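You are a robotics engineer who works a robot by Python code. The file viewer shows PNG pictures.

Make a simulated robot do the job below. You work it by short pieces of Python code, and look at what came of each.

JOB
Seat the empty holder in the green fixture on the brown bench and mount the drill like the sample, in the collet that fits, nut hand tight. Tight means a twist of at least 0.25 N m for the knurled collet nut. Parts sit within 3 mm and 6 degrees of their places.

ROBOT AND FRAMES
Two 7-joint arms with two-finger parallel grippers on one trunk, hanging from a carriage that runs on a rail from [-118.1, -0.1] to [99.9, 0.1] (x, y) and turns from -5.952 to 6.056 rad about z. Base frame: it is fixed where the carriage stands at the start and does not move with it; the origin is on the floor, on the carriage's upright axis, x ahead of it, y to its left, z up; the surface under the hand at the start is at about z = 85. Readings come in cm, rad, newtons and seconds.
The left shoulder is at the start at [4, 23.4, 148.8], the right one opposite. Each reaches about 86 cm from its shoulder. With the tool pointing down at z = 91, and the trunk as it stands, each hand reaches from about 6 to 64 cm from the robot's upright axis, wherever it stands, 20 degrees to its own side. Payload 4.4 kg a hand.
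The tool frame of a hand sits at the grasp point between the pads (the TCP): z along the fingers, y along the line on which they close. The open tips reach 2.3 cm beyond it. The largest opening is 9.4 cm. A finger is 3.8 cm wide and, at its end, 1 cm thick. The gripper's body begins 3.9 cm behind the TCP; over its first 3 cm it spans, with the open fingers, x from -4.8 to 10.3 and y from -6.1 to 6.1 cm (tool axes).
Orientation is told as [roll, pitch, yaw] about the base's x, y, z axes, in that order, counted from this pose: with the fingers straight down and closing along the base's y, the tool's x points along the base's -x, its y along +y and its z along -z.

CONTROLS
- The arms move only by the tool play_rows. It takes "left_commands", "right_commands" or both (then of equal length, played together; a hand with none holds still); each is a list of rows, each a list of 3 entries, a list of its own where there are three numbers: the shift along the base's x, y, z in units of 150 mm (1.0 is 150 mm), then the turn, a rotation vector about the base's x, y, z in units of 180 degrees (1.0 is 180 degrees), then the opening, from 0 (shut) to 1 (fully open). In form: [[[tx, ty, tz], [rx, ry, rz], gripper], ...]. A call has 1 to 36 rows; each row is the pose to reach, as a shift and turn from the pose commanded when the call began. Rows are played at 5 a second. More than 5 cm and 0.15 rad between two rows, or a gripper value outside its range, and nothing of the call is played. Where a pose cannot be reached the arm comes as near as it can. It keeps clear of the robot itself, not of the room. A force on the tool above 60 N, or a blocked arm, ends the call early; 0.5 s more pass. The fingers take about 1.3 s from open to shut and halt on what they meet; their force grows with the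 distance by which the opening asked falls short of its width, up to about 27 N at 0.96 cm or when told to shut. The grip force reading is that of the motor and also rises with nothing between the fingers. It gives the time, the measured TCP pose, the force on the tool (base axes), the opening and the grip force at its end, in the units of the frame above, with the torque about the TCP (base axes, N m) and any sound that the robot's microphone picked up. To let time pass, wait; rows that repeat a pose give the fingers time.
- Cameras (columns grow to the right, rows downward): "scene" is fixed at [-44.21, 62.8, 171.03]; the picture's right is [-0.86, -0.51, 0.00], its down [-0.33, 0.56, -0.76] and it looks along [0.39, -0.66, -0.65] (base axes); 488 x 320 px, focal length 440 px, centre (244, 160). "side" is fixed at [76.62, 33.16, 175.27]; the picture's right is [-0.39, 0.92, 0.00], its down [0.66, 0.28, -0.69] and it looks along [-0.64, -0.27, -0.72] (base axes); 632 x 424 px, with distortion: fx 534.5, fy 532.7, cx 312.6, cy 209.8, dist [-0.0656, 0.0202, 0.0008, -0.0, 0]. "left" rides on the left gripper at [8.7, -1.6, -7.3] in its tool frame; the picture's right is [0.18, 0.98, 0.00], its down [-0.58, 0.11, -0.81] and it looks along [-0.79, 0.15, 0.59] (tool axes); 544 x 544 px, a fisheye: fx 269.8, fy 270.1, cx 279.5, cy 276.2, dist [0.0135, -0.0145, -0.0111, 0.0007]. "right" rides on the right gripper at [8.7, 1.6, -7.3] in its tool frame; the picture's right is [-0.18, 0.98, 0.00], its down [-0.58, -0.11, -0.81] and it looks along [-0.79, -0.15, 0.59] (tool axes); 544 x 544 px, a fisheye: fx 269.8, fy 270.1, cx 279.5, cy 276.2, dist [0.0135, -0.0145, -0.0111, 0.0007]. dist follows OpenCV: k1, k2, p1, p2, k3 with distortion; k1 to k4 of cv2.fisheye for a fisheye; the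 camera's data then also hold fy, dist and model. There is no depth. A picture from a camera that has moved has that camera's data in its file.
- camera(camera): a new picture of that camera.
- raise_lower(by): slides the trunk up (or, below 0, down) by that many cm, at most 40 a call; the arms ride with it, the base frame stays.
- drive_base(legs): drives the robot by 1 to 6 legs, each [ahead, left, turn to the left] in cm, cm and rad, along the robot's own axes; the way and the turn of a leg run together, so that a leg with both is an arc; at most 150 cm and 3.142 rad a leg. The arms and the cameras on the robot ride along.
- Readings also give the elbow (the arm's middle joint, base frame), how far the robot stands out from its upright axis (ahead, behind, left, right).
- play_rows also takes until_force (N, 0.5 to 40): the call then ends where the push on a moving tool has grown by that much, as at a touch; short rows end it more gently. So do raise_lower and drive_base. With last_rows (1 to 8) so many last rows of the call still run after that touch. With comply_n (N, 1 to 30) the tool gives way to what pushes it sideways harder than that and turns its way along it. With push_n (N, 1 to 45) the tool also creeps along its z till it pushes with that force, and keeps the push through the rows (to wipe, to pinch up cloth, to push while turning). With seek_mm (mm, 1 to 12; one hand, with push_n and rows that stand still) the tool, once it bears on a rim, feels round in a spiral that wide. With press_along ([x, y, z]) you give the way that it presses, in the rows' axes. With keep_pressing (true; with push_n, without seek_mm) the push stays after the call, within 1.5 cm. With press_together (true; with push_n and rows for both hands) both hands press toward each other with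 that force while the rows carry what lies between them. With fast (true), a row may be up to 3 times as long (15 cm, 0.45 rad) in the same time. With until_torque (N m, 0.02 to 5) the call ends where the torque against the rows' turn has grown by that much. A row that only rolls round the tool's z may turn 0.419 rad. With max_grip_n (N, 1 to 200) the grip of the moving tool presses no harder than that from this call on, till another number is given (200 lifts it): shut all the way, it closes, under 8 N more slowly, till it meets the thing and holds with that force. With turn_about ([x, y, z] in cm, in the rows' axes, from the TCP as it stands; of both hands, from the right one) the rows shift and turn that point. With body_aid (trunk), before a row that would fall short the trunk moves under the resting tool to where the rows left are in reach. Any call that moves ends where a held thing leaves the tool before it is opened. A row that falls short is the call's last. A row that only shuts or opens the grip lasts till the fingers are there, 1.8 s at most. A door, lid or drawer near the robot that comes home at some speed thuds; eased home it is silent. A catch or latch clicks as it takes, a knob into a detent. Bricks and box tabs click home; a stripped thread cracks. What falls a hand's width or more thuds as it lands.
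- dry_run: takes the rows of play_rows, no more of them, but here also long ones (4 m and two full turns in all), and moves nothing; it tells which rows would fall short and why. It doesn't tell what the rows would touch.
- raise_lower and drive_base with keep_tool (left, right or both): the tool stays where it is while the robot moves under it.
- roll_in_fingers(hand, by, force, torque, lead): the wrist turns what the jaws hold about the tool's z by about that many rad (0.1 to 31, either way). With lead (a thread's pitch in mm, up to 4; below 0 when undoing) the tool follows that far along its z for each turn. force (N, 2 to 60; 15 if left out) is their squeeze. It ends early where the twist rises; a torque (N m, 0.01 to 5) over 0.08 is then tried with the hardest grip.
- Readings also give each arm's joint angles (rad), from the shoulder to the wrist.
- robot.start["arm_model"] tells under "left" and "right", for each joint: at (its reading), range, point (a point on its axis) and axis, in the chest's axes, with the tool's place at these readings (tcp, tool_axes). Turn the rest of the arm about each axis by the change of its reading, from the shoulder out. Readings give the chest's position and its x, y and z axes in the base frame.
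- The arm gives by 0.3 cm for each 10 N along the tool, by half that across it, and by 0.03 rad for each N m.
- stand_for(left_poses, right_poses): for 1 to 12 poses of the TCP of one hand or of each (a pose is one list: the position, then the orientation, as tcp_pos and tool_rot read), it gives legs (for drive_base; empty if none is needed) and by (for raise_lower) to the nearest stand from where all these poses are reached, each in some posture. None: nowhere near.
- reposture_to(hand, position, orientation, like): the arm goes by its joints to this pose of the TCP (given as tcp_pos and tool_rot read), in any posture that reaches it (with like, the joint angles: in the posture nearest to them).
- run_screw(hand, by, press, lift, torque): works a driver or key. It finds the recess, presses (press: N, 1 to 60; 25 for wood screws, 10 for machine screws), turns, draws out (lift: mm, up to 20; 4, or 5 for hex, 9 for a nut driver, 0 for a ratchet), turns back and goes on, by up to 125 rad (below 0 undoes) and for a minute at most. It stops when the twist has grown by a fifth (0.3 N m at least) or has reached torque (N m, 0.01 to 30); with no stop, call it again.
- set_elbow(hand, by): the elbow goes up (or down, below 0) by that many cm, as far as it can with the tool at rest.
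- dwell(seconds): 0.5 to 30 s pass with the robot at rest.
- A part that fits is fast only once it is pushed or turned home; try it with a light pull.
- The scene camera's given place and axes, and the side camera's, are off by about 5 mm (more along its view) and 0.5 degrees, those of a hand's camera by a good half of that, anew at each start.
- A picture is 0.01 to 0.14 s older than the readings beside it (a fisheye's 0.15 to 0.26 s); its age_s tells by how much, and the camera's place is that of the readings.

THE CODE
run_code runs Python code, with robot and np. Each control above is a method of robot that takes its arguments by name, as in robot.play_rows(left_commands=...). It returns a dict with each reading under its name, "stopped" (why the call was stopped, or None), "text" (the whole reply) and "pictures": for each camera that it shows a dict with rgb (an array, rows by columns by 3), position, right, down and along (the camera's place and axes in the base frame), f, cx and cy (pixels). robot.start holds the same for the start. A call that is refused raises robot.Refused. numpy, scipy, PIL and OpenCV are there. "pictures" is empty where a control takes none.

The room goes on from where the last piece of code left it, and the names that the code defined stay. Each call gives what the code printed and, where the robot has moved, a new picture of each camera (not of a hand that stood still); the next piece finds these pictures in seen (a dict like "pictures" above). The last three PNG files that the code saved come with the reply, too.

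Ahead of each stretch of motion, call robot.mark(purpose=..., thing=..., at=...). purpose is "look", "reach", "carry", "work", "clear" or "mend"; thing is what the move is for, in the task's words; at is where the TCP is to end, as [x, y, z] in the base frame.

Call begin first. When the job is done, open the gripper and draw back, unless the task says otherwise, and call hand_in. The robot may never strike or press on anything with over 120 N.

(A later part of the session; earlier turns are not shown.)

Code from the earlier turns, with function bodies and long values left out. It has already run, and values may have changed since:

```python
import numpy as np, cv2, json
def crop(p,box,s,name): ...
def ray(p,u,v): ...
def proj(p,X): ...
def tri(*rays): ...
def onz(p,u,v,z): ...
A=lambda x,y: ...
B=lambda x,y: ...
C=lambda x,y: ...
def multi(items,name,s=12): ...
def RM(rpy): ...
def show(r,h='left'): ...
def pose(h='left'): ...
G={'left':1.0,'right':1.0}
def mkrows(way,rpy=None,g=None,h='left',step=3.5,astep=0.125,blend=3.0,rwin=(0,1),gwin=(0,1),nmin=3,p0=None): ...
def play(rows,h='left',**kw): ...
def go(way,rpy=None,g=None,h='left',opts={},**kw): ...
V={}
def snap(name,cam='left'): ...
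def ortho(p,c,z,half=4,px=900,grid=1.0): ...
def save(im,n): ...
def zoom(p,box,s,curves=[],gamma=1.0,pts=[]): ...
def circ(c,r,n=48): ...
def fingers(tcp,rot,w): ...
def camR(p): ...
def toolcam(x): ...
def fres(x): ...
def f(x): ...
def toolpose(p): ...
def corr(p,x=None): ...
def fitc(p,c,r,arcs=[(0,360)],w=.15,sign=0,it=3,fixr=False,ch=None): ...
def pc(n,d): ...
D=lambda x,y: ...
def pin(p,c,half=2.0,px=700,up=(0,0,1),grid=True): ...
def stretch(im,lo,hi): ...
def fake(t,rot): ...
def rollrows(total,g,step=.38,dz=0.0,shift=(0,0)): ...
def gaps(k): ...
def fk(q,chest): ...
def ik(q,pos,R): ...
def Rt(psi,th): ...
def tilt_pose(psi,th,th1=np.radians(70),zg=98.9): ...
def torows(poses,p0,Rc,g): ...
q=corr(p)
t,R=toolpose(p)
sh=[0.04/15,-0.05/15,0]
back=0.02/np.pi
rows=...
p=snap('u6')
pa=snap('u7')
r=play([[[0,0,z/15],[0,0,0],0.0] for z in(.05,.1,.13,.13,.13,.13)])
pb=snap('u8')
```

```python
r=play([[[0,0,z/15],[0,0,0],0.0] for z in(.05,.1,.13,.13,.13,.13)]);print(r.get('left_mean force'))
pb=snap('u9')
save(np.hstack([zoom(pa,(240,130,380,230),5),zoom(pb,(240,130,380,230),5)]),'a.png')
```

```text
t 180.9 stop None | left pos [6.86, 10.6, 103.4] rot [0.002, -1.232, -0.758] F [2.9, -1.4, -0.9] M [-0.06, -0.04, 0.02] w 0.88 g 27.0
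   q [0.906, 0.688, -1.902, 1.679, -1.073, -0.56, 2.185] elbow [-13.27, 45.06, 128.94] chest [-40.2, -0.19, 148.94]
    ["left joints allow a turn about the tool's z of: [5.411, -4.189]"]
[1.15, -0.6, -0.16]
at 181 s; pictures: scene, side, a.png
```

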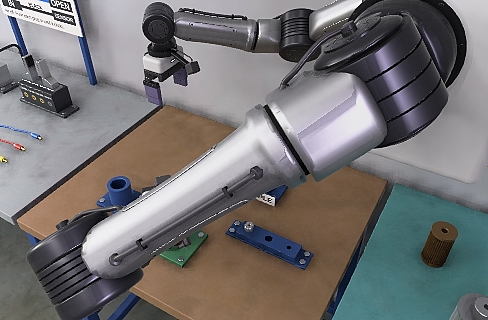

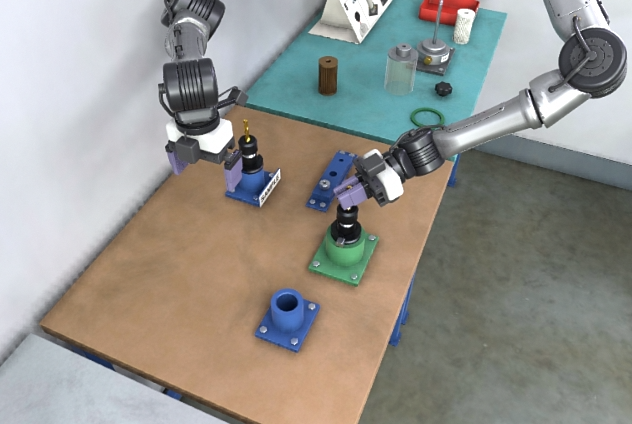

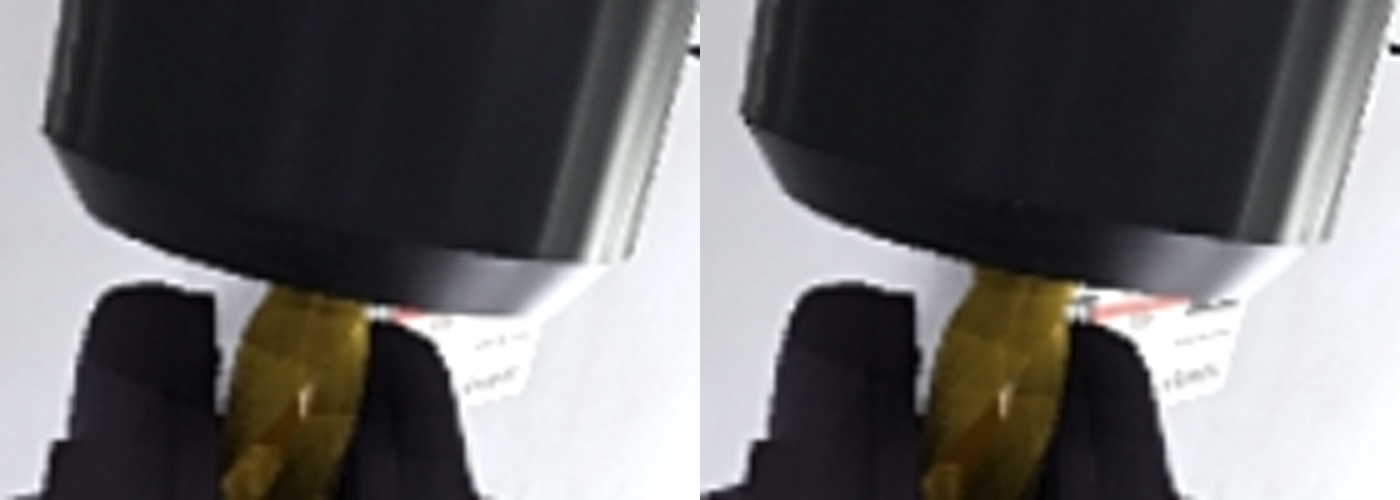

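```python
robot.mark(purpose='work',thing='drill',at=[6.88,10.5,103.2])
r=play([[[0,0,-z/15],[0,0,0],0.0] for z in(.12,.26,.38,.48,.48,.48)])
pb=snap('u10')
t,R=toolpose(pb)
end=t-R[:,2]*13+[0,0,2.0]
robot.mark(purpose='clear',thing='drill',at=end.round(1).tolist())
G['left']=0.4
rows=[[[0,0,0],[0,0,0],0.4]]+mkrows([t-R[:,2]*5,end],None,1.0,step=2.5,p0=t);rows.append(rows[-1])
print(robot.dry_run(left_commands=rows)['text'])
r=play(rows)
p=snap('e1');q=corr(p)
sd=robot.camera(camera='side')['pictures']['side'];sc=robot.camera(camera='scene')['pictures']['scene']
save(np.hstack([zoom(pa,(240,130,380,230),5),zoom(pb,(240,130,380,230),5)]),'a.png')
save(np.hstack([pin(sd,(-4.25,-16.9,99.5),7.5,700),pin(sd,(6.68,11.05,99.5),7.5,700)]),'b.png')
save(np.hstack([pin(corr(V['d2']),(-3.95,-17.45,99.5),7.5,750),pin(q,(6.92,10.42,99.5),7.5,750)]),'c.png')
```

```text
t 182.2 stop None | left pos [6.93, 10.58, 103.39] rot [0.003, -1.235, -0.757] F [1.0, 0.2, 8.3] M [0.02, 0.06, 0.03] w 0.88 g 27.0
   q [0.901, 0.688, -1.897, 1.676, -1.082, -0.559, 2.19] elbow [-13.29, 45.23, 128.69] chest [-40.19, -0.18, 148.95]
    ["left joints allow a turn about the tool's z of: [5.411, -4.189]"]
every row is in reach
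t 185.6 stop None | left pos [-2.4, 18.75, 109.41] rot [0.016, -1.23, -0.77] F [0.1, -0.5, -0.7] M [0.01, -0.02, -0.01] w 9.35 g 0.0
   q [0.911, 1.035, -1.962, 2.061, -1.138, -0.597, 2.101] elbow [-20.42, 54.08, 134.81] chest [-40.22, -0.19, 148.96]
    ["left joints allow a turn about the tool's z of: [5.236, -4.189]"]
at 186 s; pictures: scene, left, side, a.png, b.png, c.png
```

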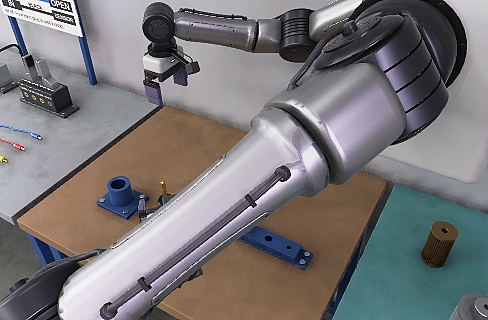

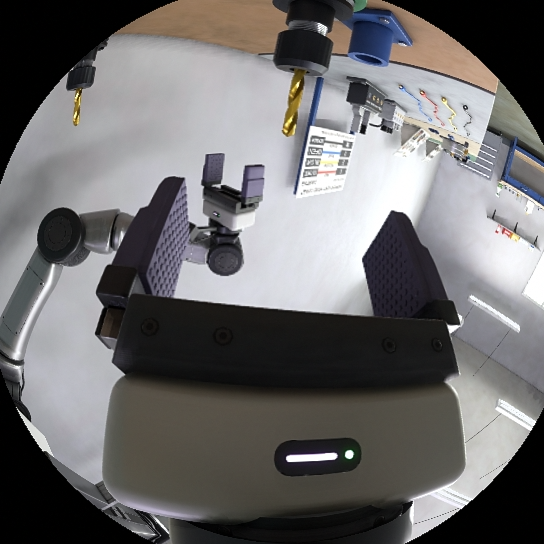

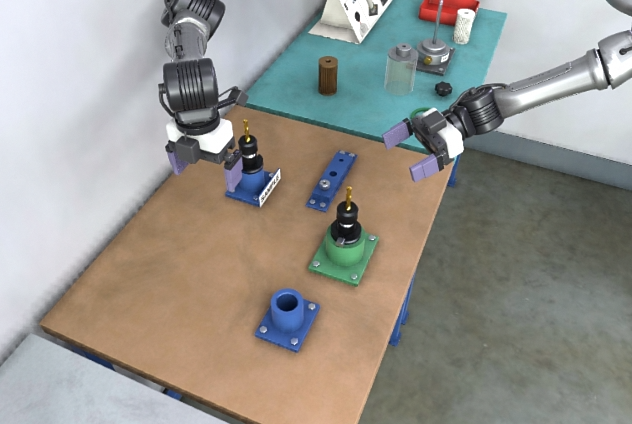

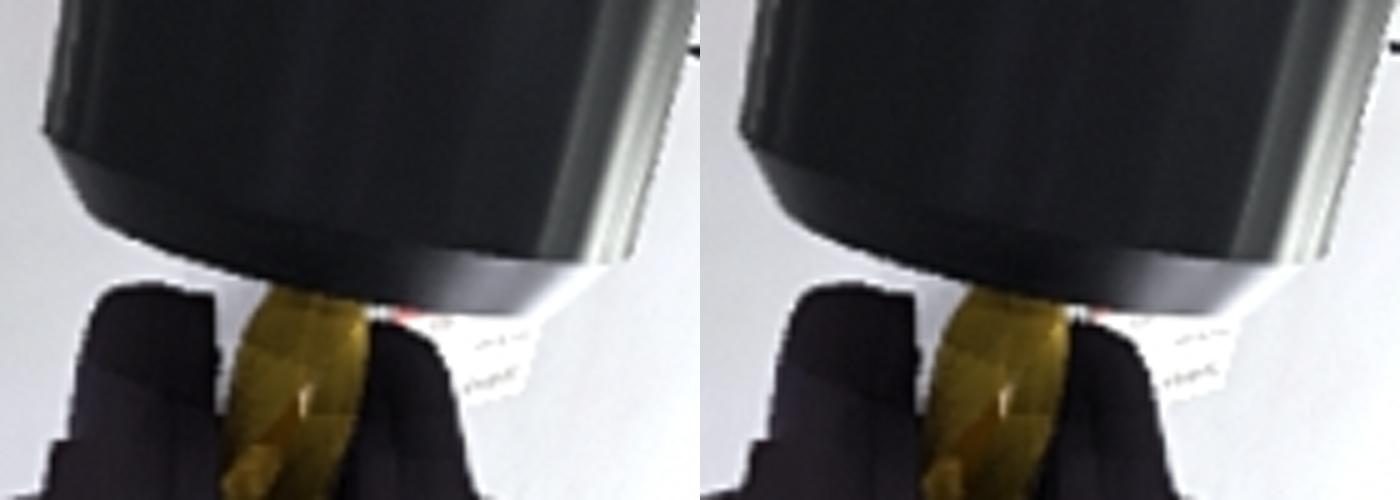

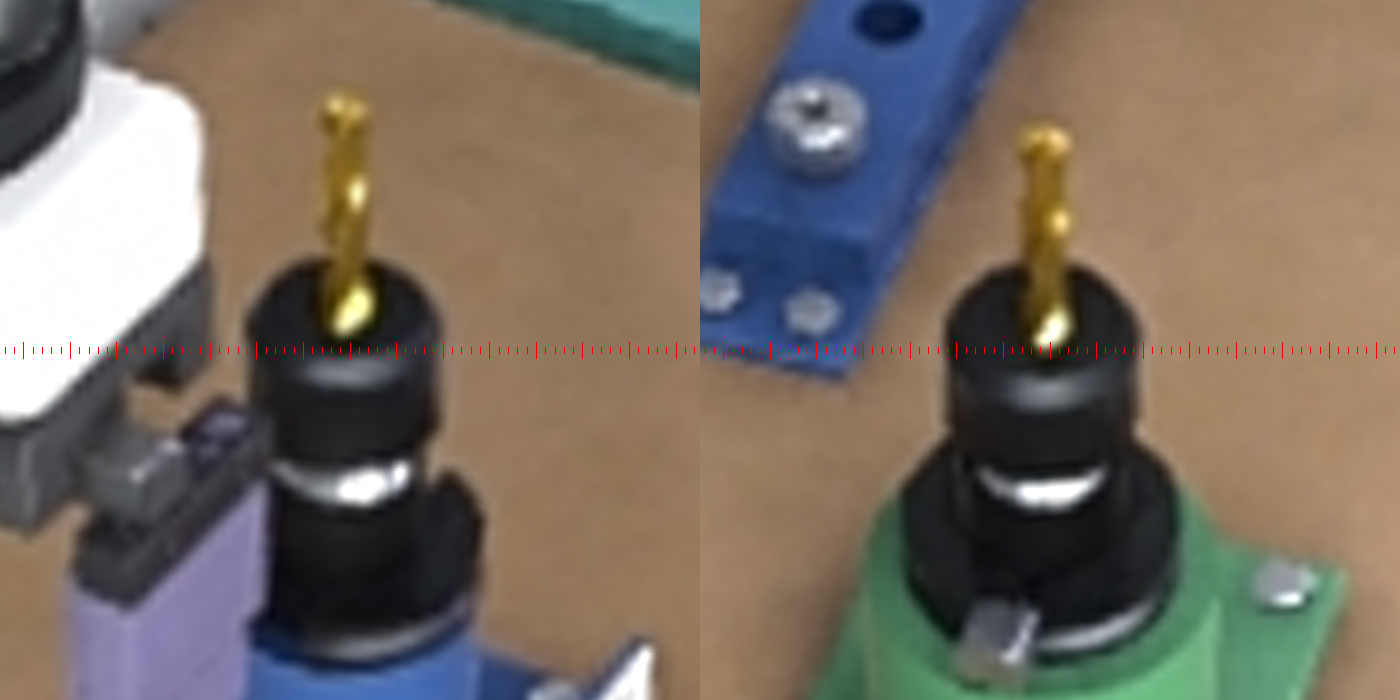

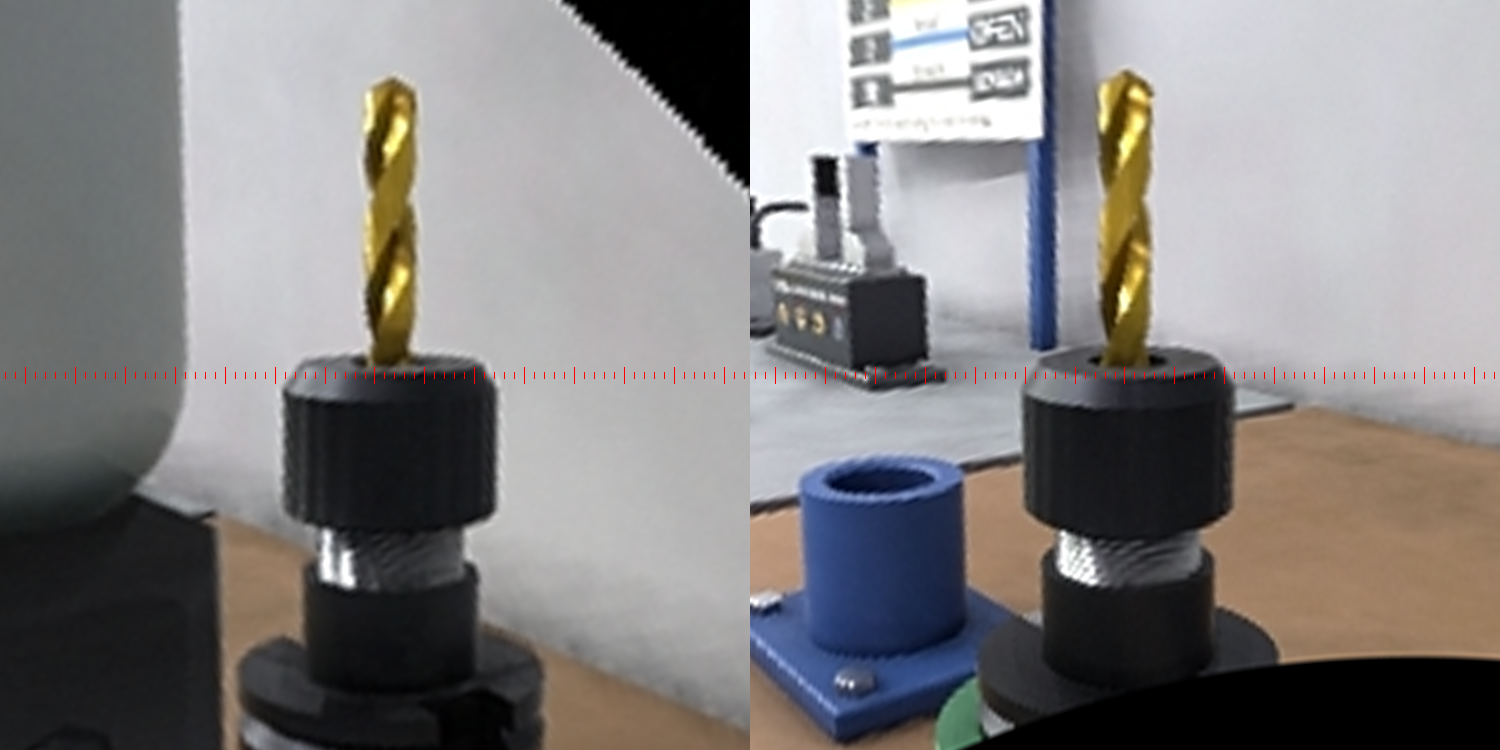

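Request:
hand_in()

```text
Handed in.
```

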